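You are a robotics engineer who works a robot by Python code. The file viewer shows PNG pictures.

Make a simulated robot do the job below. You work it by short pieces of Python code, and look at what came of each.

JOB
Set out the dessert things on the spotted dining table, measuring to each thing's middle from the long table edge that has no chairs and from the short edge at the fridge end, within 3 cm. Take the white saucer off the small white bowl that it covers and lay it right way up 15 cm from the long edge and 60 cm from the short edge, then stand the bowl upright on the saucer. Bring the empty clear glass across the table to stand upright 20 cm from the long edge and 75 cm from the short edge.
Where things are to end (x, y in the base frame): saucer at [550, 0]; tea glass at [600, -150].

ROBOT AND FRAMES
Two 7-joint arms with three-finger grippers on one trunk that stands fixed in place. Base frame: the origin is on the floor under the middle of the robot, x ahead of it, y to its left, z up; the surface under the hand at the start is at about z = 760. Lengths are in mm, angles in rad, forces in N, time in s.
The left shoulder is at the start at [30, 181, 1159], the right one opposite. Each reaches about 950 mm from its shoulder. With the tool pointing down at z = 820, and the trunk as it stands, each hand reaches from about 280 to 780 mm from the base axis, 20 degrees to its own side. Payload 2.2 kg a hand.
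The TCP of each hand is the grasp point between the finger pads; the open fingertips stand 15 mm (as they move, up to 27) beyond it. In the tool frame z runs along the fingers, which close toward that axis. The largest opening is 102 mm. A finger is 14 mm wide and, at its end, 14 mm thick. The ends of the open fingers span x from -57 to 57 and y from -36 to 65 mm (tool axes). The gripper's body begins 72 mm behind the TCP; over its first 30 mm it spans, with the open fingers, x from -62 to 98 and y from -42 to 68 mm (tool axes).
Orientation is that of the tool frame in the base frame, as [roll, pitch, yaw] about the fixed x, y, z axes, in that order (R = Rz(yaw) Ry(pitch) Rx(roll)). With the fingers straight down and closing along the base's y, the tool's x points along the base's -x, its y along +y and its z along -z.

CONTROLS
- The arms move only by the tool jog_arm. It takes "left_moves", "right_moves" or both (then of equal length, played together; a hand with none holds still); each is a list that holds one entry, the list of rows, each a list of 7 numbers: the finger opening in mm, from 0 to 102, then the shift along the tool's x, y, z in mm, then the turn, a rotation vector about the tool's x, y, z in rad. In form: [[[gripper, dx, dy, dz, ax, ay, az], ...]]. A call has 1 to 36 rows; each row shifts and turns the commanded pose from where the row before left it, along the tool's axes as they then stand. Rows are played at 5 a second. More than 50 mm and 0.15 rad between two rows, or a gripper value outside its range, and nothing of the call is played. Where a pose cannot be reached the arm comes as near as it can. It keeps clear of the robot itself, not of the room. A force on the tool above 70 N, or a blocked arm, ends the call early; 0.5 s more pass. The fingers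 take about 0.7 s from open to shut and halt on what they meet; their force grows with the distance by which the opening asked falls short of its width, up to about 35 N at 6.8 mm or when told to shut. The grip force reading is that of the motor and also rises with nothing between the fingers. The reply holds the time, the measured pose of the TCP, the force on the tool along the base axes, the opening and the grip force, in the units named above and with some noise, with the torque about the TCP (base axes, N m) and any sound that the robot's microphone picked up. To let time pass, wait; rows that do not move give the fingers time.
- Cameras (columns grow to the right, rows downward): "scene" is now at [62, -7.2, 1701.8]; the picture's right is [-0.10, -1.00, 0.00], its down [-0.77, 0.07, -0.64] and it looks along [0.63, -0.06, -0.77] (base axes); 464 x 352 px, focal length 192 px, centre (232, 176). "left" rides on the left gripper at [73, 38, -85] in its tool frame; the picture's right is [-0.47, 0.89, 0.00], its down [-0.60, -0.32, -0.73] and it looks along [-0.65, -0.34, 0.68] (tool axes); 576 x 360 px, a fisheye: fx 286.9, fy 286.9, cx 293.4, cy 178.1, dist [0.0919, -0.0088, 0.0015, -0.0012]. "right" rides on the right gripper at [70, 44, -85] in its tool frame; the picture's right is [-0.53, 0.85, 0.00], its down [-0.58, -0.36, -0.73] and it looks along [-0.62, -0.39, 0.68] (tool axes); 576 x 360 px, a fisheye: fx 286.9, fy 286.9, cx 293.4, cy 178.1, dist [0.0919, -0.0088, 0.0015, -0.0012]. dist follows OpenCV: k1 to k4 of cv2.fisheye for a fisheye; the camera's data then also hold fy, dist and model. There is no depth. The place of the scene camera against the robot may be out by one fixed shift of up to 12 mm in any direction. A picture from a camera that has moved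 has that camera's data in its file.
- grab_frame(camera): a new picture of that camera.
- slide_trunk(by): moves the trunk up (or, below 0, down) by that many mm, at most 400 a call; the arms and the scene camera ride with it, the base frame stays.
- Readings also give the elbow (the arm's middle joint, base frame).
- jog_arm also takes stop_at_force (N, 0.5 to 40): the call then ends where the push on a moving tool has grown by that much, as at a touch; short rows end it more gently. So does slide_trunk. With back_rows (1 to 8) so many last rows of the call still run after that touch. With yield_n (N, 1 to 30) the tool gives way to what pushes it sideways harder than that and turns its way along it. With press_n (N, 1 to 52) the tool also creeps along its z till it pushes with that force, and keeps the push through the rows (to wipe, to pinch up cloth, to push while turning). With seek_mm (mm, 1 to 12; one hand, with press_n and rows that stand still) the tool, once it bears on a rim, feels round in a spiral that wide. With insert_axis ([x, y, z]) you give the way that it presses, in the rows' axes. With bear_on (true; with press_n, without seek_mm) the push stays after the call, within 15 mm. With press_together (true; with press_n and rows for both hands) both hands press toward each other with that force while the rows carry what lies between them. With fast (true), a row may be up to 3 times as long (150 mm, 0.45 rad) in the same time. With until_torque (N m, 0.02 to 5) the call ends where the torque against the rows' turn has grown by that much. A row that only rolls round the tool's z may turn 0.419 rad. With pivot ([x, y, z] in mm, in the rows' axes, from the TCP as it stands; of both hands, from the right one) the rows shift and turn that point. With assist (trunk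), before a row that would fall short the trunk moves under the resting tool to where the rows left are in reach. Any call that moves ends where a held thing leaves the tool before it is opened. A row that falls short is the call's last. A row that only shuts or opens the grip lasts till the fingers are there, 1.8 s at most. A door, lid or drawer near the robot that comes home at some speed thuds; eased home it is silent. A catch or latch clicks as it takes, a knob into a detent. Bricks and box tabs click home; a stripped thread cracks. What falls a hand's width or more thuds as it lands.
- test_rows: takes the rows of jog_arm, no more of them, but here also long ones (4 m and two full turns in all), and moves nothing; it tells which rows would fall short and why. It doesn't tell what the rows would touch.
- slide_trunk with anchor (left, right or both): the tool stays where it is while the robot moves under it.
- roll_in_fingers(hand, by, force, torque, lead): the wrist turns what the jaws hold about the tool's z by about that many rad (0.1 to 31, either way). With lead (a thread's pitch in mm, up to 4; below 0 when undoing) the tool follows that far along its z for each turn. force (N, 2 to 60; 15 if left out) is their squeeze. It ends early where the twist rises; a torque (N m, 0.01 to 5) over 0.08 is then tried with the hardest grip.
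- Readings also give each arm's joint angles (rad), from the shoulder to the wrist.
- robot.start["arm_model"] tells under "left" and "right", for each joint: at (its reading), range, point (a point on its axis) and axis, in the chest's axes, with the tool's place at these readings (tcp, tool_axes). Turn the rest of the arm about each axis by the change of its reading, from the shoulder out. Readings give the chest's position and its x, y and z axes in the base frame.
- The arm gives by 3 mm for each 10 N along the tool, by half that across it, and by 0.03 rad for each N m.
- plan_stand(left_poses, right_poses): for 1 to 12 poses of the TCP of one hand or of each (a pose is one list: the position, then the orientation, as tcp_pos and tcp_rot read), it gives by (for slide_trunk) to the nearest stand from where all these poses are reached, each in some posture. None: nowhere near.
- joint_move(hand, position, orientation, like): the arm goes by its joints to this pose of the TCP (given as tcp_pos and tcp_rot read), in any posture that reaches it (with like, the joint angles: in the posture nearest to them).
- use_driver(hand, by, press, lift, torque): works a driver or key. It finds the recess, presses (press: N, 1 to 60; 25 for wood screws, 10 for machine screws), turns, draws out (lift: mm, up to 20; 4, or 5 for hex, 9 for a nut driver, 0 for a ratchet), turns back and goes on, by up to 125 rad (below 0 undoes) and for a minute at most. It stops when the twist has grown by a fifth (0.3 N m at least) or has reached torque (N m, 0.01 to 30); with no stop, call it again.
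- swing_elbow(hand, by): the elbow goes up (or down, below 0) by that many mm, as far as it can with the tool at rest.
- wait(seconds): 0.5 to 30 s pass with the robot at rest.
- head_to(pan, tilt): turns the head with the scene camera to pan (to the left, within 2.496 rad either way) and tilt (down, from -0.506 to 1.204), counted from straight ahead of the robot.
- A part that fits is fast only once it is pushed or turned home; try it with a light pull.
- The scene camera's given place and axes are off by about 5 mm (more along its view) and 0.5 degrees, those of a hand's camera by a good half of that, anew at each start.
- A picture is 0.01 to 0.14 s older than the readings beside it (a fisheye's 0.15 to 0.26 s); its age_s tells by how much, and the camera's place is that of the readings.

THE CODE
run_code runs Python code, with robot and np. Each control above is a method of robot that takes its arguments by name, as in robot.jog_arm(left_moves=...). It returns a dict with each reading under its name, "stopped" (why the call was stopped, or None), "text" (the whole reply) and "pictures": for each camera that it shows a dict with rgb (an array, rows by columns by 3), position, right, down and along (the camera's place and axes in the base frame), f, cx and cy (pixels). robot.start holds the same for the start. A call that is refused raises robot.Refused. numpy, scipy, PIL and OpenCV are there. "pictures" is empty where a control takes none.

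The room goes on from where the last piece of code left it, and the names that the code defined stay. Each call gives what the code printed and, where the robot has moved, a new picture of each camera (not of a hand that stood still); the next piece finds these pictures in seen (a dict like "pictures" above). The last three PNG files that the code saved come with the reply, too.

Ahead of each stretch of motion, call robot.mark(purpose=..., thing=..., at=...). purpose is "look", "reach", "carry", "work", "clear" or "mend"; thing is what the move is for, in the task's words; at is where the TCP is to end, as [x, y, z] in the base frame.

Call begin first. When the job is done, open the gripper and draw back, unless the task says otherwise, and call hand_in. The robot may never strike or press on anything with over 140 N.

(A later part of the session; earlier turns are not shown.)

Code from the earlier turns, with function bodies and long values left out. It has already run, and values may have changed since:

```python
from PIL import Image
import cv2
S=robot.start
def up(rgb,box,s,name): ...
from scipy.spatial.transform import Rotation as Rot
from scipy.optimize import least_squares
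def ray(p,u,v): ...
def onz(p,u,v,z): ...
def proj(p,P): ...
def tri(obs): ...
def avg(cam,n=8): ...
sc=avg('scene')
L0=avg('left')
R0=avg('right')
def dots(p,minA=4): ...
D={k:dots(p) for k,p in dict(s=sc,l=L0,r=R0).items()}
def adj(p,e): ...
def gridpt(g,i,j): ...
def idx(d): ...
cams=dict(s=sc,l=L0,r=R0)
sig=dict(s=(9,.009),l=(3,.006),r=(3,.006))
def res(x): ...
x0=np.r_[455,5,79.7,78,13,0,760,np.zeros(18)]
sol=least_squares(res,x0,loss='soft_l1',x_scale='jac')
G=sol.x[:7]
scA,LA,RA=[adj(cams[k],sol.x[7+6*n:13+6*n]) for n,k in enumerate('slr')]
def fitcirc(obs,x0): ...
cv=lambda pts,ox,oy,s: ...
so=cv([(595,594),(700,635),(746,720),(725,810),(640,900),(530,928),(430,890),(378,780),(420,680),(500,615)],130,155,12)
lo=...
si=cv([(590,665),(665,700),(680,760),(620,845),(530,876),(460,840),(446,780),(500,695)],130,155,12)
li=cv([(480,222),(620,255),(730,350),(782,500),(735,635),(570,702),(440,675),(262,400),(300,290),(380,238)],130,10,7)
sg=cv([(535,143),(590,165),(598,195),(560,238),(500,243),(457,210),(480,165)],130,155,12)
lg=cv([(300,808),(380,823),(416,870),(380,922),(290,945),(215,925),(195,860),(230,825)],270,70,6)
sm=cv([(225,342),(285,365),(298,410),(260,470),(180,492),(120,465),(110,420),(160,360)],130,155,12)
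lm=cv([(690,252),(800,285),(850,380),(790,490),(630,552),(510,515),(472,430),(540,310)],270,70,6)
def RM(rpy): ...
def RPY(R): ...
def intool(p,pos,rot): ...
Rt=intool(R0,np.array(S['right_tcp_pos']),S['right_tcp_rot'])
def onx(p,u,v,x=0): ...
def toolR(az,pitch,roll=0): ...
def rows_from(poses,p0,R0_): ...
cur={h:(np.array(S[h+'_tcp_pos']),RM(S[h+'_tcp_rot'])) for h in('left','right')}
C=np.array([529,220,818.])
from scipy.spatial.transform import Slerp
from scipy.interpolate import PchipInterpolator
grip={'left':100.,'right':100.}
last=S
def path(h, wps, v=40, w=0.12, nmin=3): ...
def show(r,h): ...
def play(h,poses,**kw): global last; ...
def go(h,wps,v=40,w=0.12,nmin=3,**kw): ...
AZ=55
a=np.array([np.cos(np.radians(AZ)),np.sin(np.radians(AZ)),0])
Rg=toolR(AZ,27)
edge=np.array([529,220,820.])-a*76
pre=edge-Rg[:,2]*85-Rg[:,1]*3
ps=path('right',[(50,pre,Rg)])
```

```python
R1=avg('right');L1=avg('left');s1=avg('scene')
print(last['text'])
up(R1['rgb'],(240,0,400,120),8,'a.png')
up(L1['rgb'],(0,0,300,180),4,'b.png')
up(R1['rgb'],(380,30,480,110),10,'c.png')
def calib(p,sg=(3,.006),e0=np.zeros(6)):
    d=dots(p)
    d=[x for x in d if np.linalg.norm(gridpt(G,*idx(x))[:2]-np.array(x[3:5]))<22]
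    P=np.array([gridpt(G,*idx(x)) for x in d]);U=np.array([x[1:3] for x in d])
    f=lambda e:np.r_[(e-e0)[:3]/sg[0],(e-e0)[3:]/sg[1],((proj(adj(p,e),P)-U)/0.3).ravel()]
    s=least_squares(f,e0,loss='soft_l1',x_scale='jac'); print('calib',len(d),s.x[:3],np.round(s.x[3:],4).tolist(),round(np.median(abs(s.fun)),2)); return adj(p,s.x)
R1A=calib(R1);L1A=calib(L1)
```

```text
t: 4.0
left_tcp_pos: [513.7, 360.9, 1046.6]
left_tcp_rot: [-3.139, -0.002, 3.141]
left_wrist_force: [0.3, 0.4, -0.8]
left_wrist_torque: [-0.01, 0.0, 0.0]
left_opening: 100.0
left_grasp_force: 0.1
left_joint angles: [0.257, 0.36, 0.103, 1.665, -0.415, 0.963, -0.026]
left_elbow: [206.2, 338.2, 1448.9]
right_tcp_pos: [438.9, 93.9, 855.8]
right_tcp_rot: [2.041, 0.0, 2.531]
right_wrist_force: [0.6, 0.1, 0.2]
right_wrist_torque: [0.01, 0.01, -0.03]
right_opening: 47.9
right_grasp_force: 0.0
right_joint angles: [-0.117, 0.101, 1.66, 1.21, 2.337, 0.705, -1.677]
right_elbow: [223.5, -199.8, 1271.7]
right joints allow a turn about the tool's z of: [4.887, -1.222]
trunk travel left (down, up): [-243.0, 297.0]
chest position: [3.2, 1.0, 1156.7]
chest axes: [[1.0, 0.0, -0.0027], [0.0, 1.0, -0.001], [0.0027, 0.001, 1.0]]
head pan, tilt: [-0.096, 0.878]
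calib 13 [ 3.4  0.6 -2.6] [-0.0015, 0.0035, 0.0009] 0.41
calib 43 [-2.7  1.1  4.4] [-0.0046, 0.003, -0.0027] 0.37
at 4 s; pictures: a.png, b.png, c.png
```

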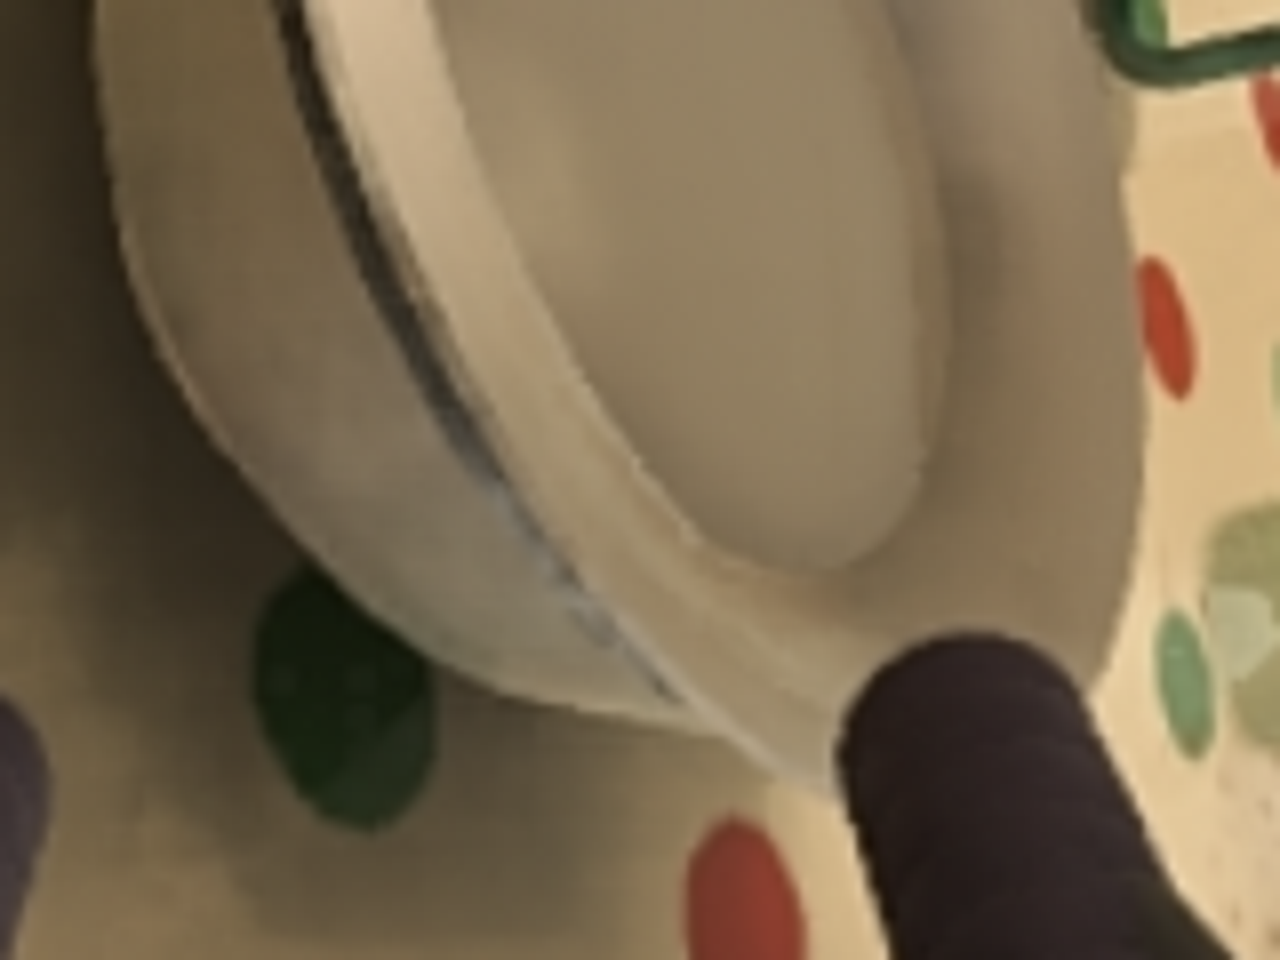

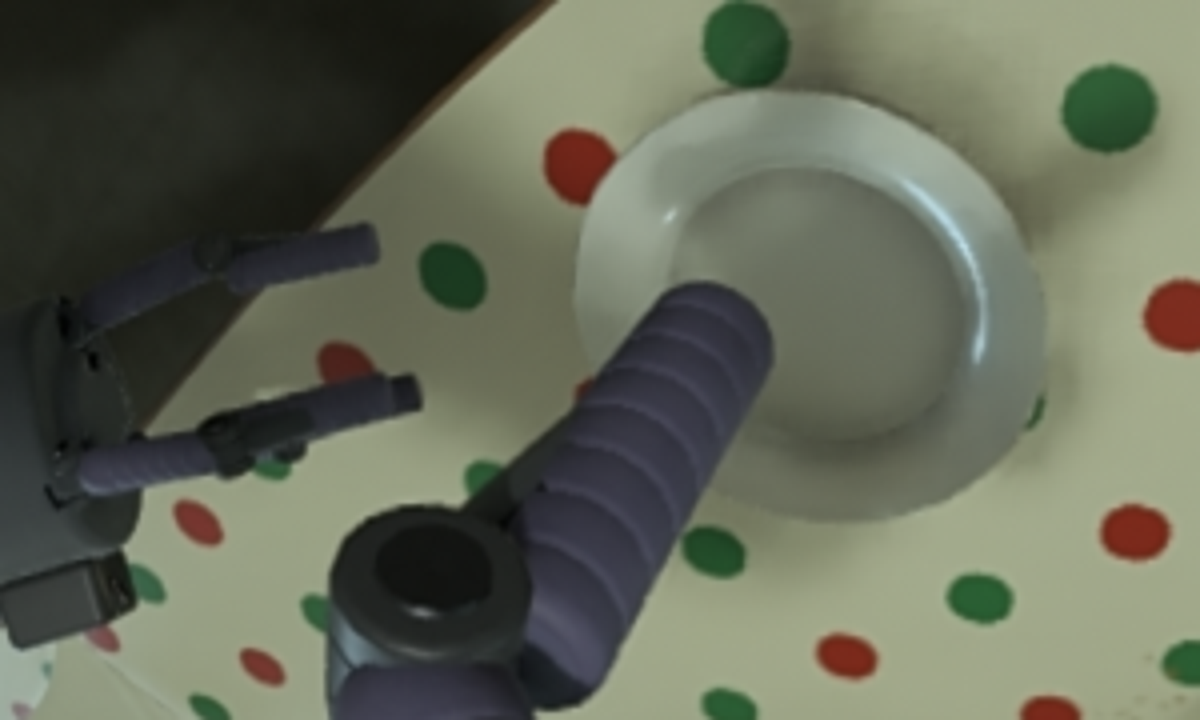

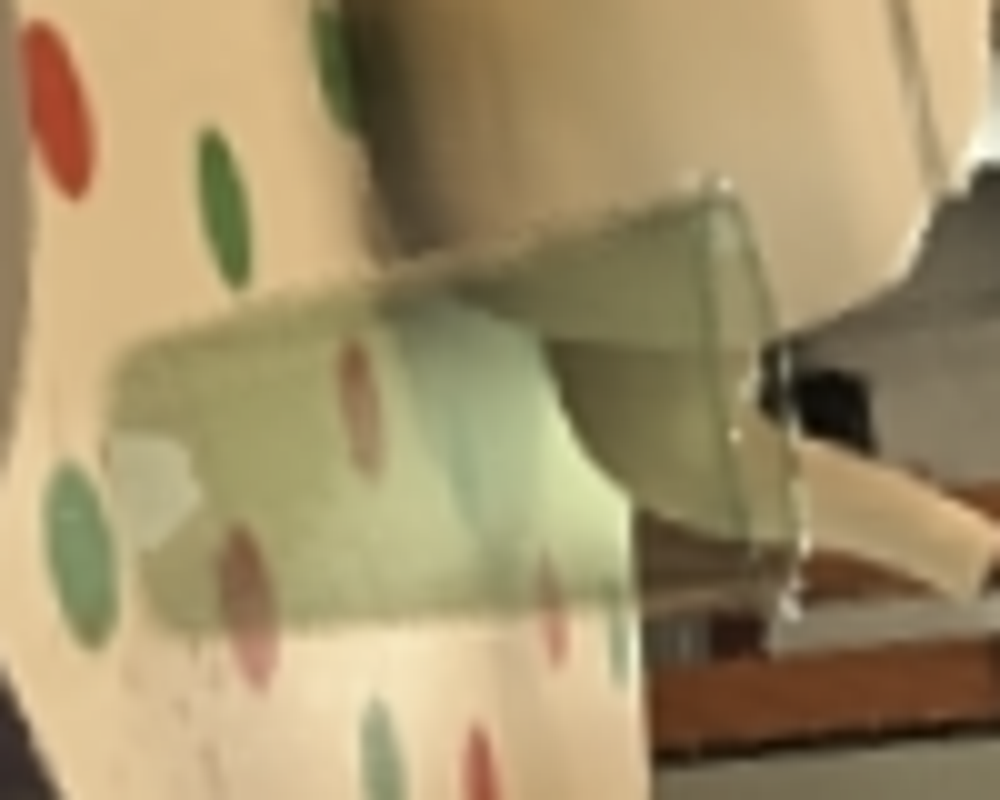

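```python
ro=cv([(318,0),(365,130),(430,290),(520,460),(620,605),(720,715),(810,785),(1105,670),(1135,560),(1145,430),(1137,270),(1115,130)],240,0,8)
def circ(c,r,n=720,tx=0,ty=0):
    t=np.linspace(0,2*np.pi,n,endpoint=False); x=r*np.cos(t);y=r*np.sin(t)
    return np.c_[c[0]+x,c[1]+y,c[2]+tx*x+ty*y]
def cdist(U,pts):
    o=[]
    for q in pts:
        i=np.argmin(((U-q)**2).sum(1)); t=U[(i+1)%len(U)]-U[i-1]; t/=np.linalg.norm(t); d=q-U[i]; o.append(t[0]*d[1]-t[1]*d[0])
    return o
def fit2(obs,x0,tilt=False):
    def r(x):
        P=circ(x[:3],x[3],720,*(x[4:6] if tilt else (0,0)))
        return np.concatenate([cdist(proj(p,P),np.array(pts)) for p,pts in obs])
    s=least_squares(r,list(x0)+([0,0] if tilt else []),diff_step=None); return np.round(s.x,3).tolist(),round(np.std(s.fun),2)
print('rim',fit2([(scA,so),(LA,lo),(R1A,ro)],[529,220,822,76]))
print('rim tilt',fit2([(scA,so),(LA,lo),(R1A,ro)],[529,220,822,76],True))
print('rim raw',fit2([(L0,lo),(R1,ro)],[529,220,822,76]))
ri=cv([(436,0),(475,170),(550,330),(640,465),(720,548),(820,572),(900,530),(948,400),(945,240),(900,40)],240,0,8)
print('inner',fit2([(scA,si),(LA,li),(R1A,ri)],[529,220,813,48]))
rg=cv([(720,185),(760,260),(795,430),(805,550),(790,615),(755,550),(728,400),(708,260)],380,30,10)
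print('glass',fit2([(scA,sg),(LA,lg),(R1A,rg)],[807,253,856,33]))
def sil(p,pts,c):
    # rays as (r,z) curves about a vertical axis
    for u,v in pts:
        print((round(u),round(v)),[(z,round(float(np.hypot(*(onz(p,u,v,z)[:2]-c))),1)) for z in (761,770,780,790,800,805,810,815)])
bs=cv([(95,30),(120,240),(170,375),(300,540),(430,655),(550,705),(720,737)],240,0,8)
sil(R1A,bs,np.array([529,220]))
print('dark band lower edge')
sil(R1A,cv([(272,0),(310,160),(380,320),(460,460),(660,695)],240,0,8),np.array([529,220]))
print('dark band upper edge')
sil(R1A,cv([(303,0),(345,160),(420,320),(500,460)],240,0,8),np.array([529,220]))
# fingertips seen by the left camera
p,R=np.array(last['right_tcp_pos']),RM(last['right_tcp_rot']); rr=47.9/2+7
for nm,an in (('A',90),('B',-30),('C',210)):
    tip=p+R@np.array([rr*np.cos(np.radians(an)),rr*np.sin(np.radians(an)),26])
    print(nm,tip,proj(L1A,tip)*4,proj(R1,tip))
```

```text
rim ([528.27, 221.77, 825.392, 75.352], np.float64(0.49))
rim tilt ([528.35, 221.68, 825.367, 75.578, -0.007, -0.0], np.float64(0.45))
rim raw ([531.875, 223.587, 824.561, 75.622], np.float64(1.04))
inner ([529.012, 221.659, 813.967, 48.419], np.float64(1.01))
glass ([802.403, 254.345, 860.475, 32.558], np.float64(0.43))
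(252, 4) [(761, 39.9), (770, 45.1), (780, 52.9), (790, 62.0), (800, 71.8), (805, 77.0), (810, 82.2), (815, 87.6)]
(255, 30) [(761, 33.8), (770, 43.1), (780, 53.7), (790, 64.5), (800, 75.4), (805, 80.8), (810, 86.3), (815, 91.7)]
(261, 47) [(761, 33.4), (770, 43.2), (780, 54.2), (790, 65.1), (800, 76.1), (805, 81.5), (810, 87.0), (815, 92.5)]
(278, 68) [(761, 35.4), (770, 42.6), (780, 51.8), (790, 61.9), (800, 72.3), (805, 77.7), (810, 83.1), (815, 88.6)]
(294, 82) [(761, 45.7), (770, 47.8), (780, 52.8), (790, 60.1), (800, 68.9), (805, 73.6), (810, 78.6), (815, 83.8)]
(309, 88) [(761, 57.9), (770, 55.0), (780, 55.0), (790, 58.2), (800, 64.3), (805, 68.1), (810, 72.4), (815, 77.1)]
(330, 92) [(761, 84.6), (770, 75.6), (780, 67.8), (790, 63.1), (800, 62.1), (805, 63.1), (810, 65.1), (815, 67.9)]
dark band lower edge
(274, 0) [(761, 32.6), (770, 30.0), (780, 32.6), (790, 39.9), (800, 50.0), (805, 55.5), (810, 61.4), (815, 67.4)]
(279, 20) [(761, 13.1), (770, 14.7), (780, 24.4), (790, 36.4), (800, 48.9), (805, 55.3), (810, 61.7), (815, 68.2)]
(288, 40) [(761, 8.1), (770, 10.9), (780, 22.5), (790, 35.2), (800, 48.1), (805, 54.6), (810, 61.1), (815, 67.7)]
(298, 58) [(761, 27.2), (770, 25.3), (780, 29.5), (790, 38.3), (800, 49.2), (805, 55.1), (810, 61.2), (815, 67.3)]
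(322, 87) [(761, 71.3), (770, 63.9), (780, 58.3), (790, 56.3), (800, 58.2), (805, 60.6), (810, 63.8), (815, 67.6)]
dark band upper edge
(278, 0) [(761, 33.6), (770, 28.9), (780, 29.6), (790, 36.1), (800, 45.9), (805, 51.6), (810, 57.5), (815, 63.6)]
(283, 20) [(761, 14.6), (770, 11.0), (780, 19.1), (790, 31.2), (800, 44.1), (805, 50.7), (810, 57.3), (815, 63.9)]
(292, 40) [(761, 14.1), (770, 8.9), (780, 17.3), (790, 29.7), (800, 42.9), (805, 49.5), (810, 56.2), (815, 62.9)]
(302, 58) [(761, 32.2), (770, 27.2), (780, 27.9), (790, 34.7), (800, 44.9), (805, 50.7), (810, 56.7), (815, 62.9)]
A [460.2 124.4 871.6] [[386.6 394. ]] [[353.1  98. ]]
B [426.2 122.5 830.2] [[373.1 249. ]] [[233.5 102.4]]
C [470.1  91.8 830.2] [[416.1 393. ]] [[296.6 172.2]]
at 4 s; pictures: none, as the robot has not moved
```

```python
R1=avg('right',16)
def enh(rgb,box,s,name,lines=(),lo_=None,hi_=None):
    im=np.array(Image.fromarray(rgb).crop(box).resize(((box[2]-box[0])*s,(box[3]-box[1])*s),Image.BICUBIC)).astype(float)
    if lo_ is not None: im=np.clip((im-lo_)/(hi_-lo_),0,1)*255
    im=im.astype(np.uint8).copy()
    for U,col in lines:
        for u,v in U: cv2.circle(im,(int((u-box[0])*s),int((v-box[1])*s)),1,col,-1)
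    Image.fromarray(im).save(name)
c0=np.array([528.3,221.7])
enh(R1['rgb'],(260,0,400,110),9,'a.png',(),70,190)
enh(R1['rgb'],(260,0,400,110),9,'b.png',[(proj(R1A,circ([*c0,z],r,180)),col) for r,z,col in((75.4,825.4,(255,0,0)),(47,812,(0,255,0)),(53,818,(0,0,255)),(67,815,(255,255,0)))],40,220)
sil(R1A,ri[:6],c0)
L1=avg('left',16)
enh(L1['rgb'],(135,15,275,140),8,'c.png',(),70,190)
```

```text
(294, 0) [(761, 46.4), (770, 34.5), (780, 23.9), (790, 20.5), (800, 27.3), (805, 32.9), (810, 39.2), (815, 46.0)]
(299, 21) [(761, 33.0), (770, 19.6), (780, 5.1), (790, 10.6), (800, 25.3), (805, 32.7), (810, 40.2), (815, 47.6)]
(309, 41) [(761, 39.7), (770, 28.0), (780, 18.3), (790, 18.4), (800, 28.1), (805, 34.5), (810, 41.2), (815, 48.2)]
(320, 58) [(761, 58.7), (770, 47.9), (780, 38.3), (790, 33.7), (800, 36.0), (805, 39.5), (810, 44.1), (815, 49.5)]
(330, 68) [(761, 77.8), (770, 66.2), (780, 55.1), (790, 47.3), (800, 44.4), (805, 45.2), (810, 47.5), (815, 51.0)]
(342, 72) [(761, 103.1), (770, 89.2), (780, 74.9), (790, 62.6), (800, 53.5), (805, 50.7), (810, 49.5), (815, 49.8)]
at 4 s; pictures: a.png, b.png, c.png
```

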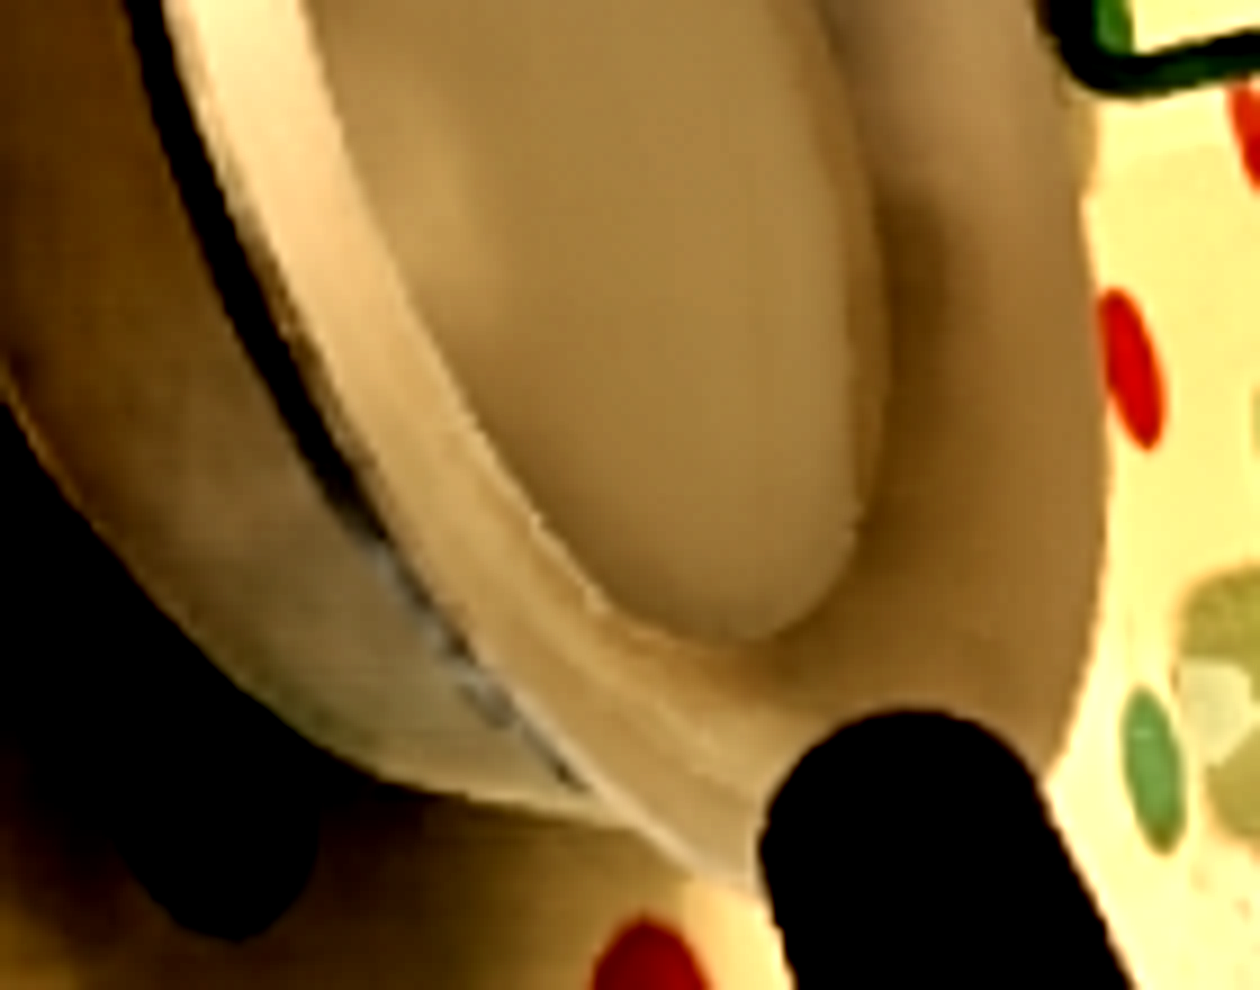

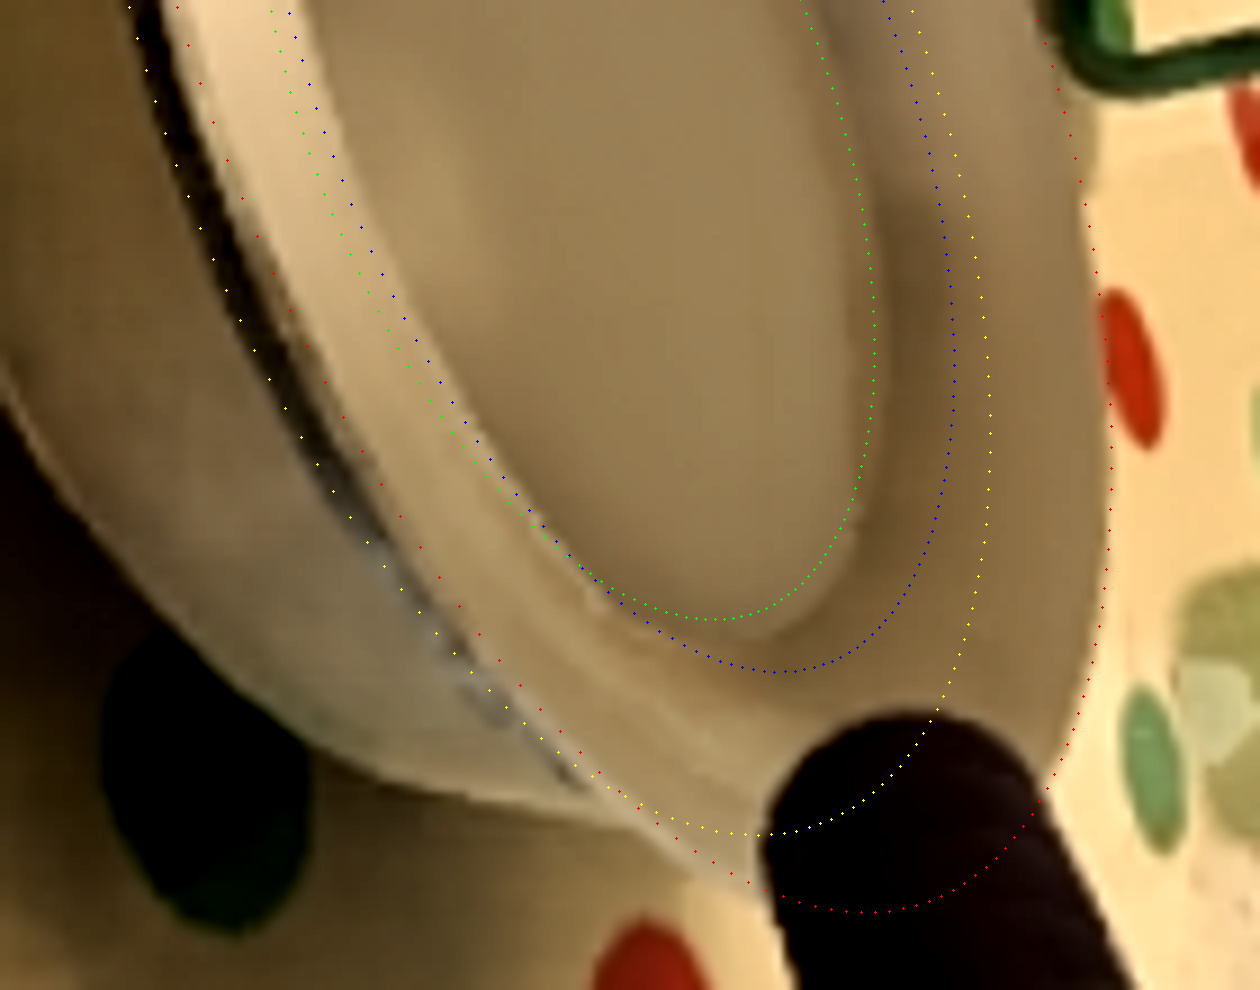

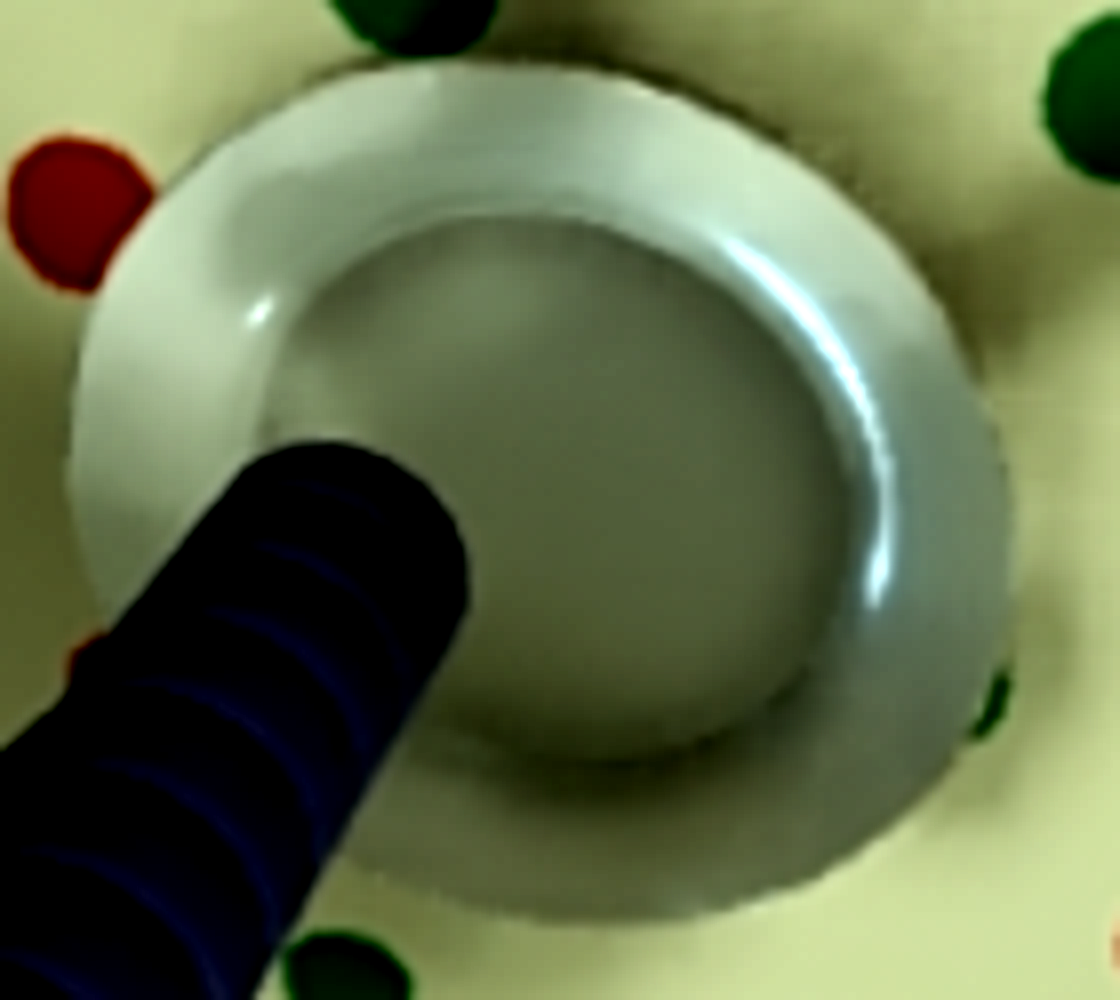

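```python
Rg=toolR(AZ,17)
Pm=np.array([*c0,822.])-a*65
Tg=Pm-26.5*Rg[:,2]-3.5*Rg[:,1]+np.array([2,0.5,0])
print(Tg)
robot.mark(purpose='reach',thing='white saucer',at=[float(x) for x in Tg])
r=go('right',[(30,Tg-16*Rg[:,2]-1.5*Rg[:,1],Rg)],v=20)
R2=avg('right');L2=avg('left');R2A=calib(R2);L2A=calib(L2)
enh(R2['rgb'],(200,0,400,200),5,'a.png',[(proj(R2A,circ([*c0,z],r_,180)),col) for r_,z,col in((75.4,825.4,(255,0,0)),(53,818,(0,0,255)),(67,815,(255,255,0)))],0,200)
enh(L2['rgb'],(80,30,200,130),9,'b.png',(),0,200)
```

```text
[477.9 147.4 826.4]
err [-1.4 -1.2  2.8] [-0.0, 0.0, 0.001]
t 5.7 stopped None pos [467.5, 133.3, 832.4] rot [1.868, 0.0, 2.532] F [-0.1, -0.1, -0.1] T [0.01, -0.02, 0.02] open 27.3 gf 0.1
  | right joints allow a turn about the tool's z of: [4.887, -1.222]
calib 6 [ 4.7  1.7 -0.4] [-0.0003, 0.0051, -0.0009] 0.49
calib 41 [-2.7  1.1  3.9] [-0.0049, 0.0022, -0.0031] 0.39
at 6 s; pictures: scene, right, a.png, b.png
```

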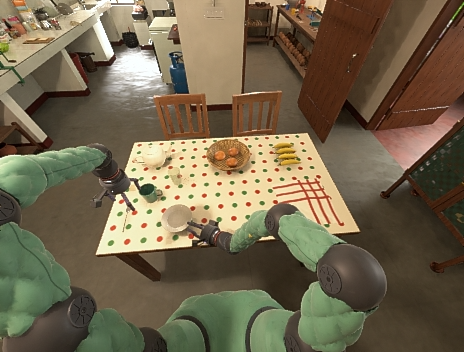

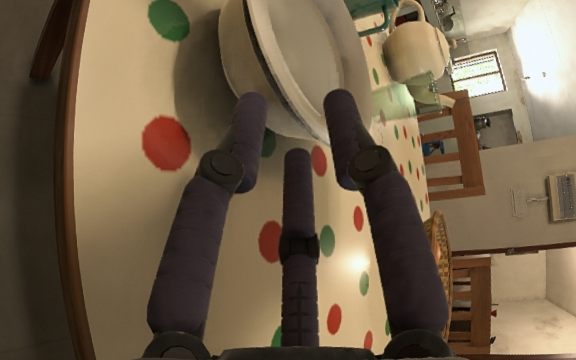

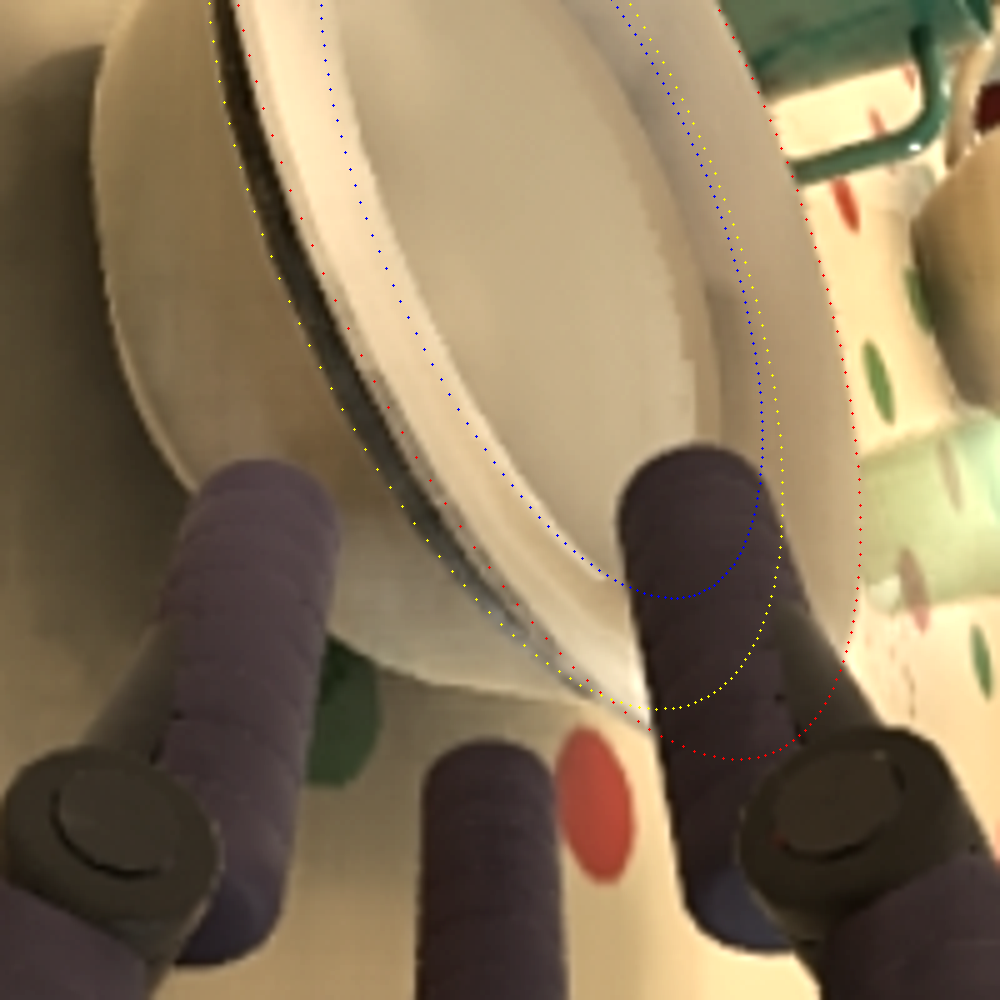

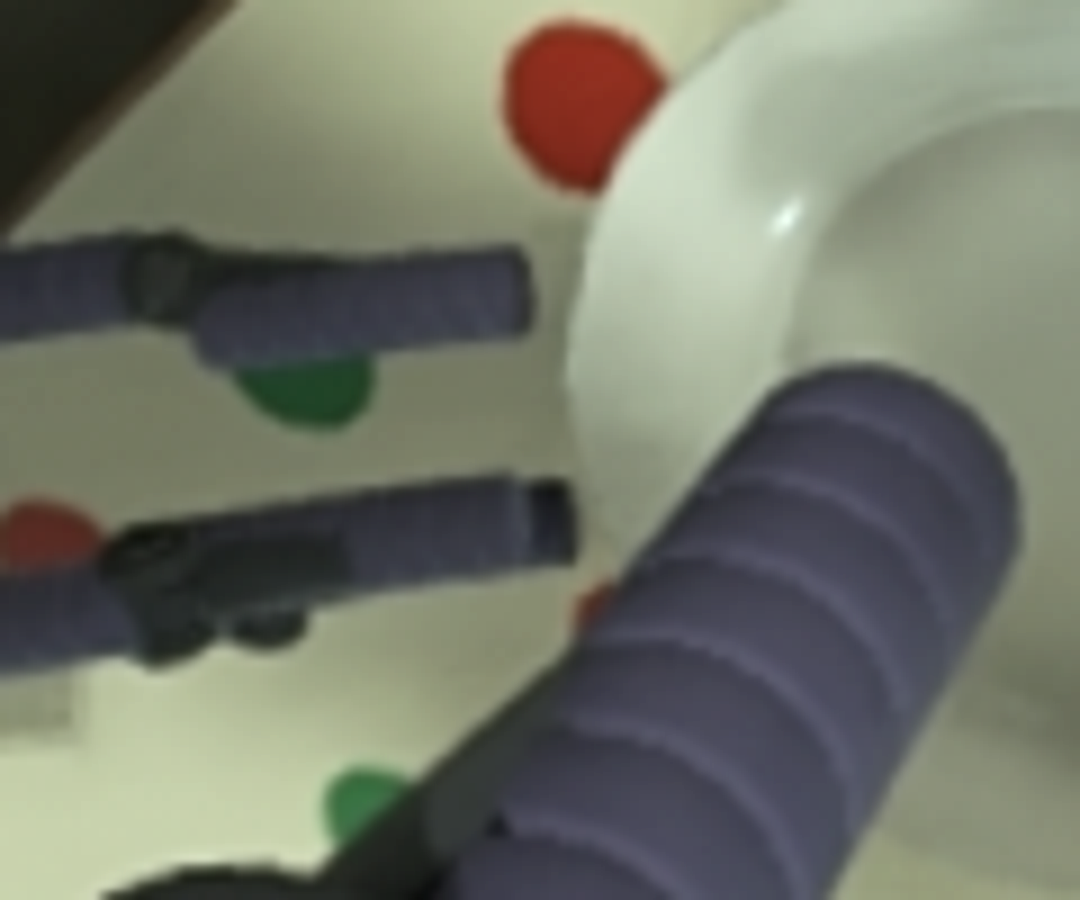

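```python
def state(h,n=6):
    rs=[robot.grab_frame(camera='scene') for i in range(n)]
    if h+'_tcp_pos' not in rs[0]: print(rs[0].keys()); rs=[last]
    return np.mean([r[h+'_tcp_pos'] for r in rs],0),Rot.from_matrix(np.array([RM(r[h+'_tcp_rot']) for r in rs])).mean().as_matrix(),np.mean([r[h+'_wrist_force'] for r in rs],0),np.mean([r[h+'_wrist_torque'] for r in rs],0)
p,R,F,T=state('right');print(p,F,T*1000)
print('cam in tool',R.T@(R2['position']-p))
ro2=cv([(236,0),(270,140),(330,290),(400,425),(480,550),(570,660),(645,725),(840,665),(860,560),(855,420),(828,280),(785,140),(722,0)],200,0,5)
print('joint',fit2([(scA,so),(LA,lo),(R1A,ro),(R2A,ro2)],[529,220,822,76]))
print('raw right only',fit2([(R1,ro),(R2,ro2)],[529,220,822,76]))
s=least_squares(lambda x:cdist(proj(R2,circ(x,75.4)),np.array(ro2)),[528,221,825]);print('raw R2 fixed r',s.x)
print('edge in tool',R.T@(s.x-a*75.4-p), R.T@(np.array([*c0,825.4])-a*75.4-p))
def fingerpts(p,R,w,zt=26.5,rad=7):
    o=[]
    for an in (90,-30,210):
        e=np.array([np.cos(np.radians(an)),np.sin(np.radians(an)),0]);
        for z in (zt,zt-25):
            o.append(circ(e*(w/2+7)+[0,0,z],rad,24)@R.T+p)
    return np.vstack(o)
FP=fingerpts(p,R,27.3)
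enh(R2['rgb'],(200,60,400,220),6,'a.png',[(proj(R2,FP),(0,255,0))],0,200)
enh(L2['rgb'],(80,30,200,130),9,'b.png',[(proj(L2A,FP),(0,255,0)),(proj(L2A,circ([*c0,825.4],75.4,120)),(255,0,0))],0,200)
sil(R2A,cv([(210,0),(240,160),(305,320),(390,475),(520,637),(600,702),(480,686),(380,660),(195,495),(125,360),(92,160)],200,0,5),c0)
```

```text
dict_keys(['stopped', 'text', 'taken', 'pictures'])
[467.5 133.3 832.4] [-0.1 -0.1 -0.1] [ 10. -20.  20.]
cam in tool [ 71.5  42.1 -85.5]
joint ([528.04, 221.863, 825.607, 75.466], np.float64(0.52))
raw right only ([548.059, 239.144, 815.433, 87.939], np.float64(1.44))
raw R2 fixed r [520.1 219.7 828.5]
edge in tool [ 6.5  3.8 25.6] [ 0.9  2.6 32.5]
(242, 0) [(761, 65.1), (770, 56.7), (780, 50.6), (790, 49.5), (800, 53.5), (805, 57.1), (810, 61.6), (815, 66.8)]
(248, 32) [(761, 34.8), (770, 29.1), (780, 29.5), (790, 36.6), (800, 47.5), (805, 53.6), (810, 60.1), (815, 66.8)]
(261, 64) [(761, 13.1), (770, 3.1), (780, 15.2), (790, 29.6), (800, 44.1), (805, 51.3), (810, 58.6), (815, 65.9)]
(278, 95) [(761, 30.2), (770, 24.2), (780, 25.3), (790, 33.8), (800, 45.6), (805, 52.2), (810, 58.9), (815, 65.8)]
(304, 127) [(761, 71.4), (770, 62.2), (780, 55.0), (790, 52.2), (800, 54.7), (805, 57.7), (810, 61.7), (815, 66.5)]
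(320, 140) [(761, 99.3), (770, 87.3), (780, 76.0), (790, 67.8), (800, 64.0), (805, 64.1), (810, 65.4), (815, 67.9)]
(296, 137) [(761, 66.4), (770, 60.7), (780, 57.7), (790, 58.7), (800, 63.5), (805, 67.1), (810, 71.4), (815, 76.2)]
(276, 132) [(761, 50.0), (770, 50.3), (780, 53.9), (790, 60.4), (800, 68.9), (805, 73.8), (810, 78.9), (815, 84.2)]
(239, 99) [(761, 32.8), (770, 42.2), (780, 53.0), (790, 64.1), (800, 75.3), (805, 80.9), (810, 86.5), (815, 92.1)]
(225, 72) [(761, 31.9), (770, 41.7), (780, 52.8), (790, 64.0), (800, 75.3), (805, 80.9), (810, 86.5), (815, 92.2)]
(218, 32) [(761, 41.0), (770, 45.0), (780, 52.1), (790, 60.9), (800, 70.9), (805, 76.2), (810, 81.7), (815, 87.2)]
at 6 s; pictures: a.png, b.png
```

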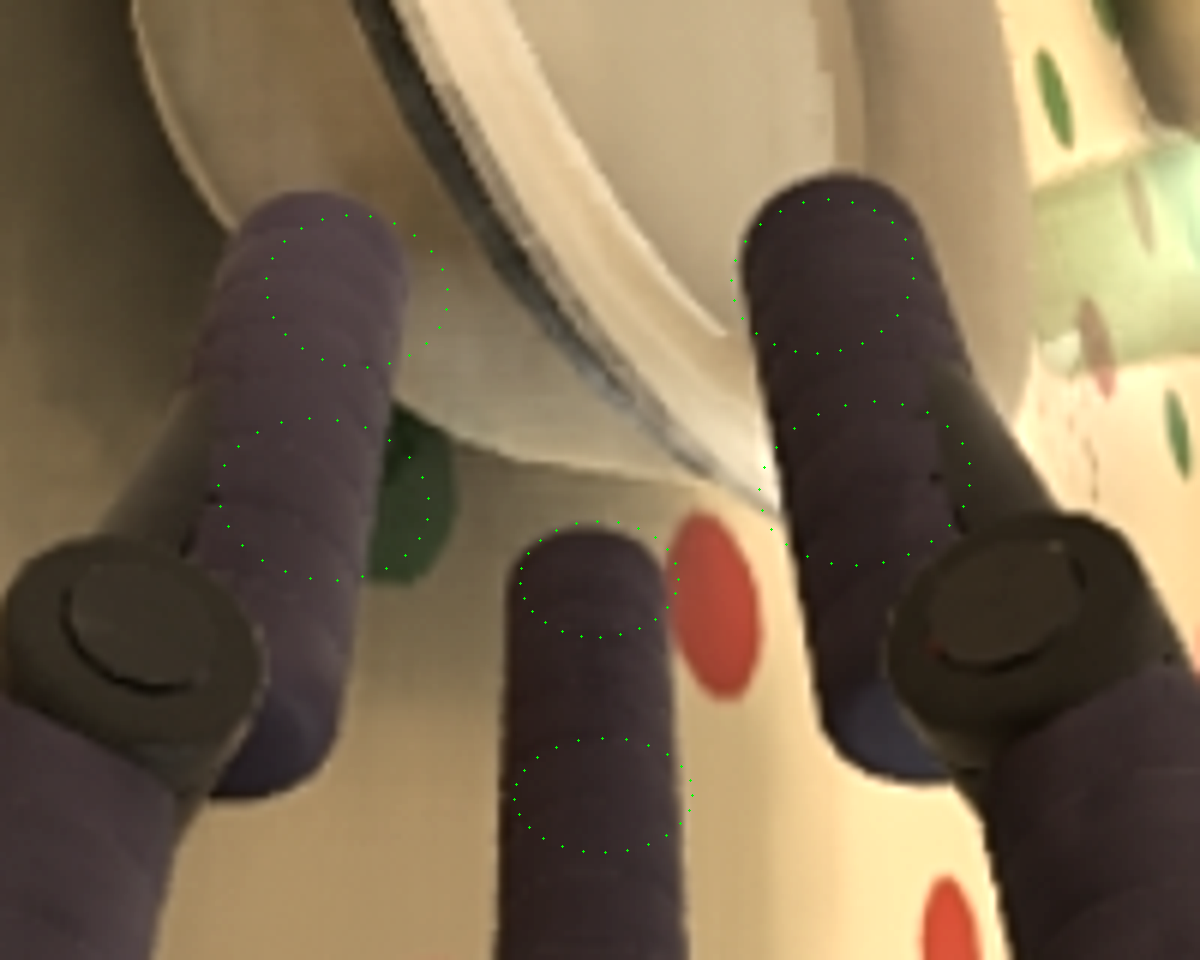

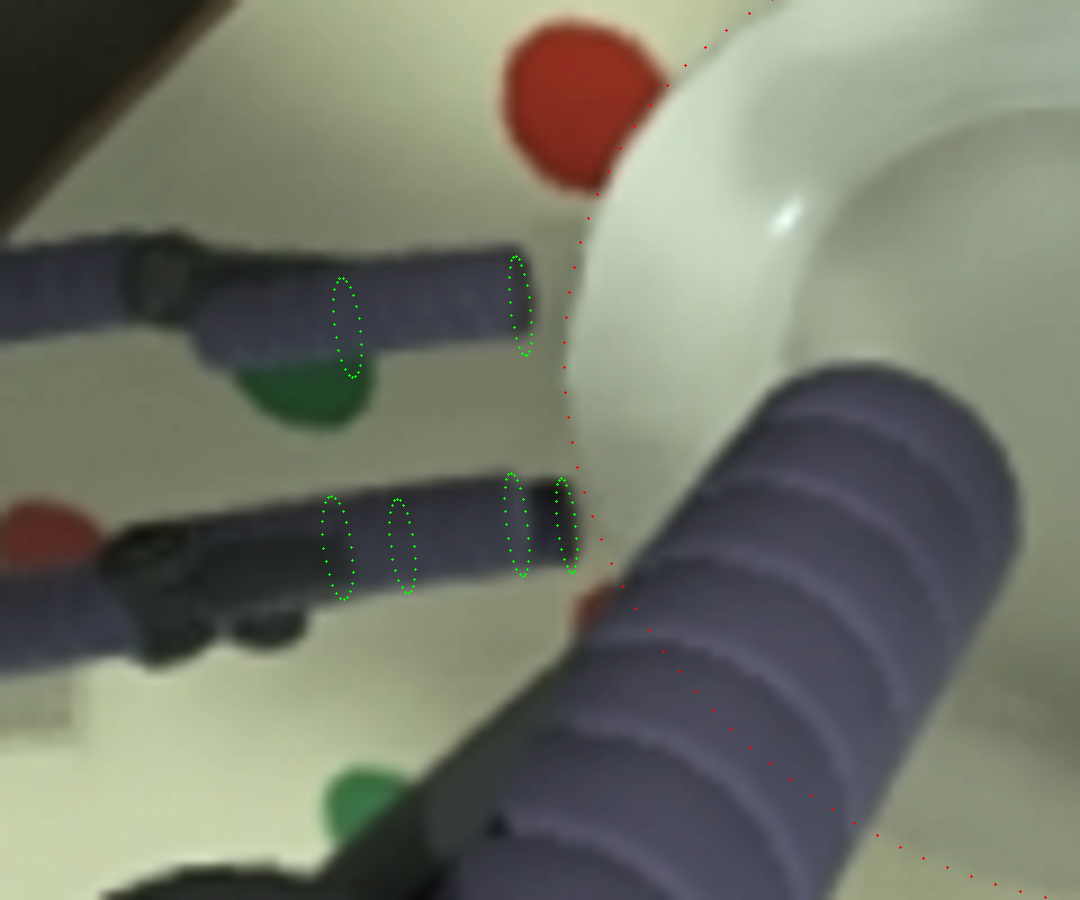

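```python
Tg=cur['right'][0]+16.5*Rg[:,2]-0.5*Rg[:,1]
ps=path('right',[(26,Tg,Rg)],v=6)
ps+=[(26,Tg,Rg),(18,Tg,Rg),(13,Tg,Rg),(0,Tg,Rg),(0,Tg,Rg),(0,Tg,Rg),(0,Tg,Rg)]
r=play('right',ps)
R3=avg('right');L3=avg('left');R3A=calib(R3);L3A=calib(L3)
enh(R3['rgb'],(200,0,400,200),5,'a.png',[(proj(R3A,circ([*c0,z],r_,180)),col) for r_,z,col in((75.4,825.4,(255,0,0)),(53,818,(0,0,255)),(67,815,(255,255,0)))],0,200)
enh(L3['rgb'],(90,10,280,140),6,'b.png',[(proj(L3A,circ([*c0,825.4],75.4,120)),(255,0,0))],0,200)
```

```text
err [-0.5 -1.5  2.6] [0.001, 0.006, 0.001]
t 8.8 stopped None pos [477.3, 145.8, 826.9] rot [1.87, -0.005, 2.532] F [-0.8, 0.2, 0.0] T [-0.07, 0.02, -0.02] open 5.0 gf 35.0
  | right joints allow a turn about the tool's z of: [4.887, -1.222]
calib 7 [ 4.   1.  -1.5] [0.0047, 0.0032, 0.0019] 0.54
calib 41 [-2.6  1.2  3.8] [-0.005, 0.0026, -0.0028] 0.4
at 9 s; pictures: scene, right, a.png, b.png
```

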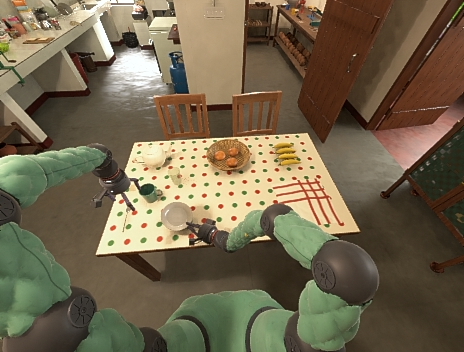

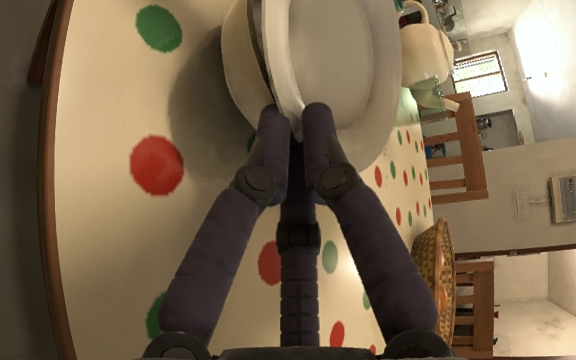

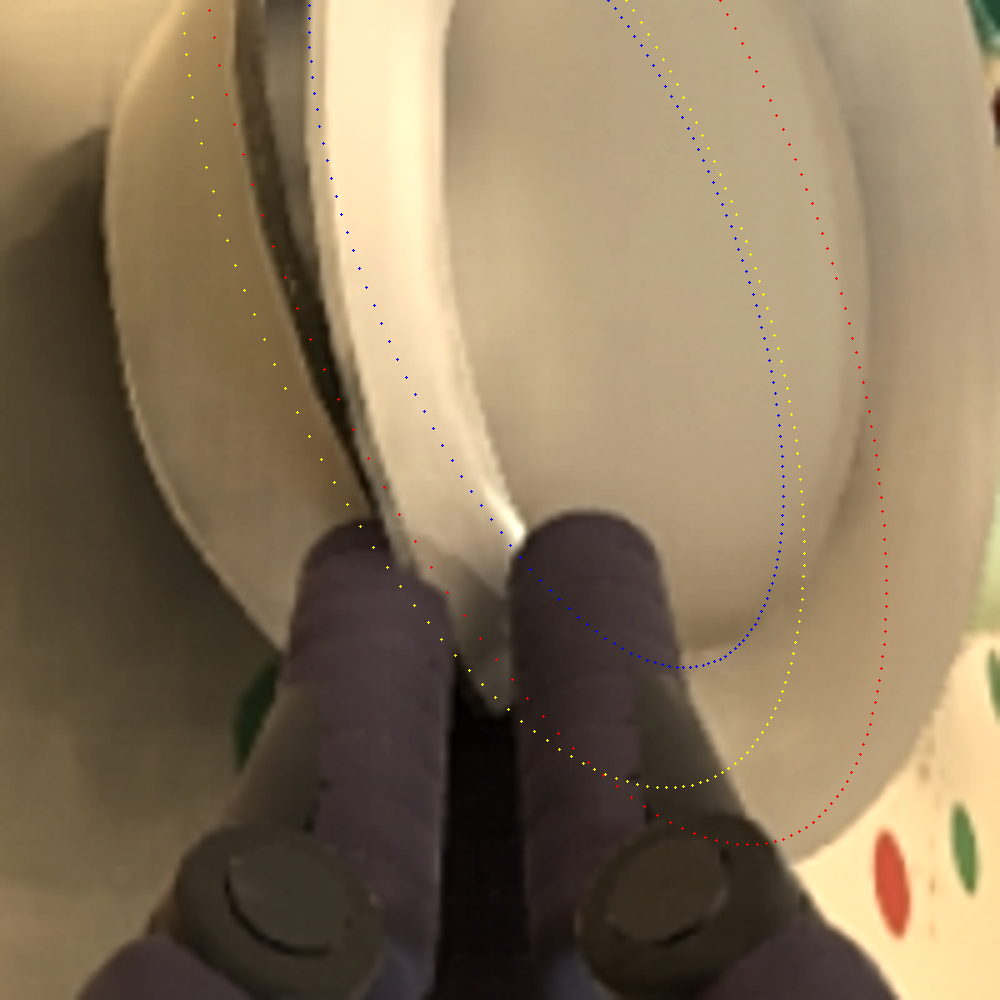

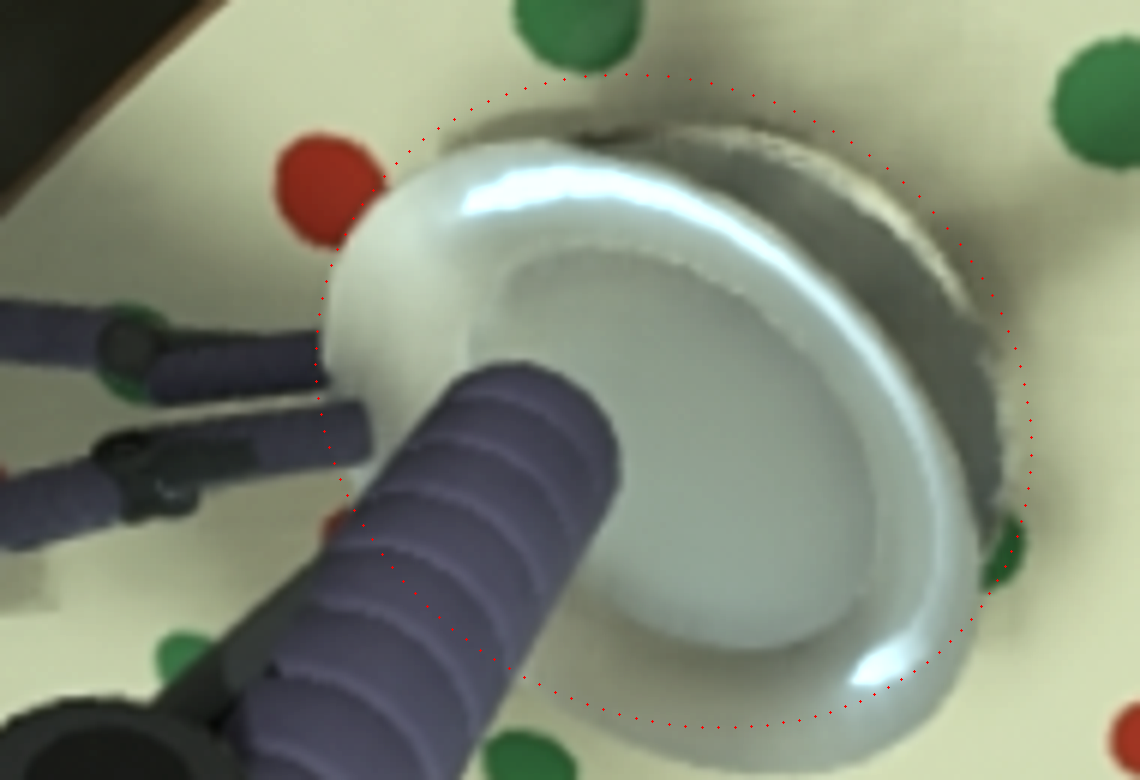

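```python
def circ3(c,n,r,N=720):
    n=np.array(n,float);n/=np.linalg.norm(n);u=np.cross([0,1,0],n);u/=np.linalg.norm(u);v=np.cross(n,u)
    t=np.linspace(0,2*np.pi,N,endpoint=False)[:,None]; return np.array(c)+r*(np.cos(t)*u+np.sin(t)*v)
def fit3(obs,x0,r_=None):
    def f(x):
        P=circ3(x[:3],[x[3],x[4],1],r_ or x[5]); return np.concatenate([cdist(proj(p,P),np.array(pts)) for p,pts in obs])
    s=least_squares(f,x0); n=np.array([s.x[3],s.x[4],1]);n/=np.linalg.norm(n); print('fit',np.round(s.x,3).tolist(),round(np.std(s.fun),2)); return s.x[:3],n
lo3=cv([(328,300),(385,190),(510,141),(640,160),(780,235),(900,360),(978,540),(965,670),(890,750),(780,775),(620,745),(510,685),(330,390)],90,10,6)
ro3=cv([(327,0),(328,200),(355,380),(415,560),(790,865),(900,780),(965,640),(998,400),(985,110)],200,0,5)
cs,ns=fit3([(L3A,lo3),(R3A,ro3)],[527,220,842,-.15,-.2],75.4)
lat=np.array([-a[1],a[0],0])
print('tilt along',np.degrees(np.arctan2(ns@a,ns[2])),'lat',np.degrees(np.arctan2(ns@lat,ns[2])))
p,R=np.array(last['right_tcp_pos']),RM(last['right_tcp_rot'])
print('in tool',R.T@(cs-p),np.round(R.T@ns,3).tolist())
lb=cv([(680,126),(780,134),(880,190),(965,290),(1012,410),(1015,500)],90,10,6)
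rb=cv([(236,0),(238,130),(268,270),(320,410),(368,505)],200,0,5)
print(fit2([(L3A,lb),(R3A,rb)],[530,225,817,66]))
```

```text
fit [531.375, 215.852, 841.394, -0.068, -0.276] 0.79
tilt along -14.837577603633562 lat -5.843641949080832
in tool [-4.2 39.9 80.2] [-0.093, 0.845, -0.527]
([536.05, 221.071, 814.321, 68.484], np.float64(0.97))
at 9 s; pictures: none, as the robot has not moved
```

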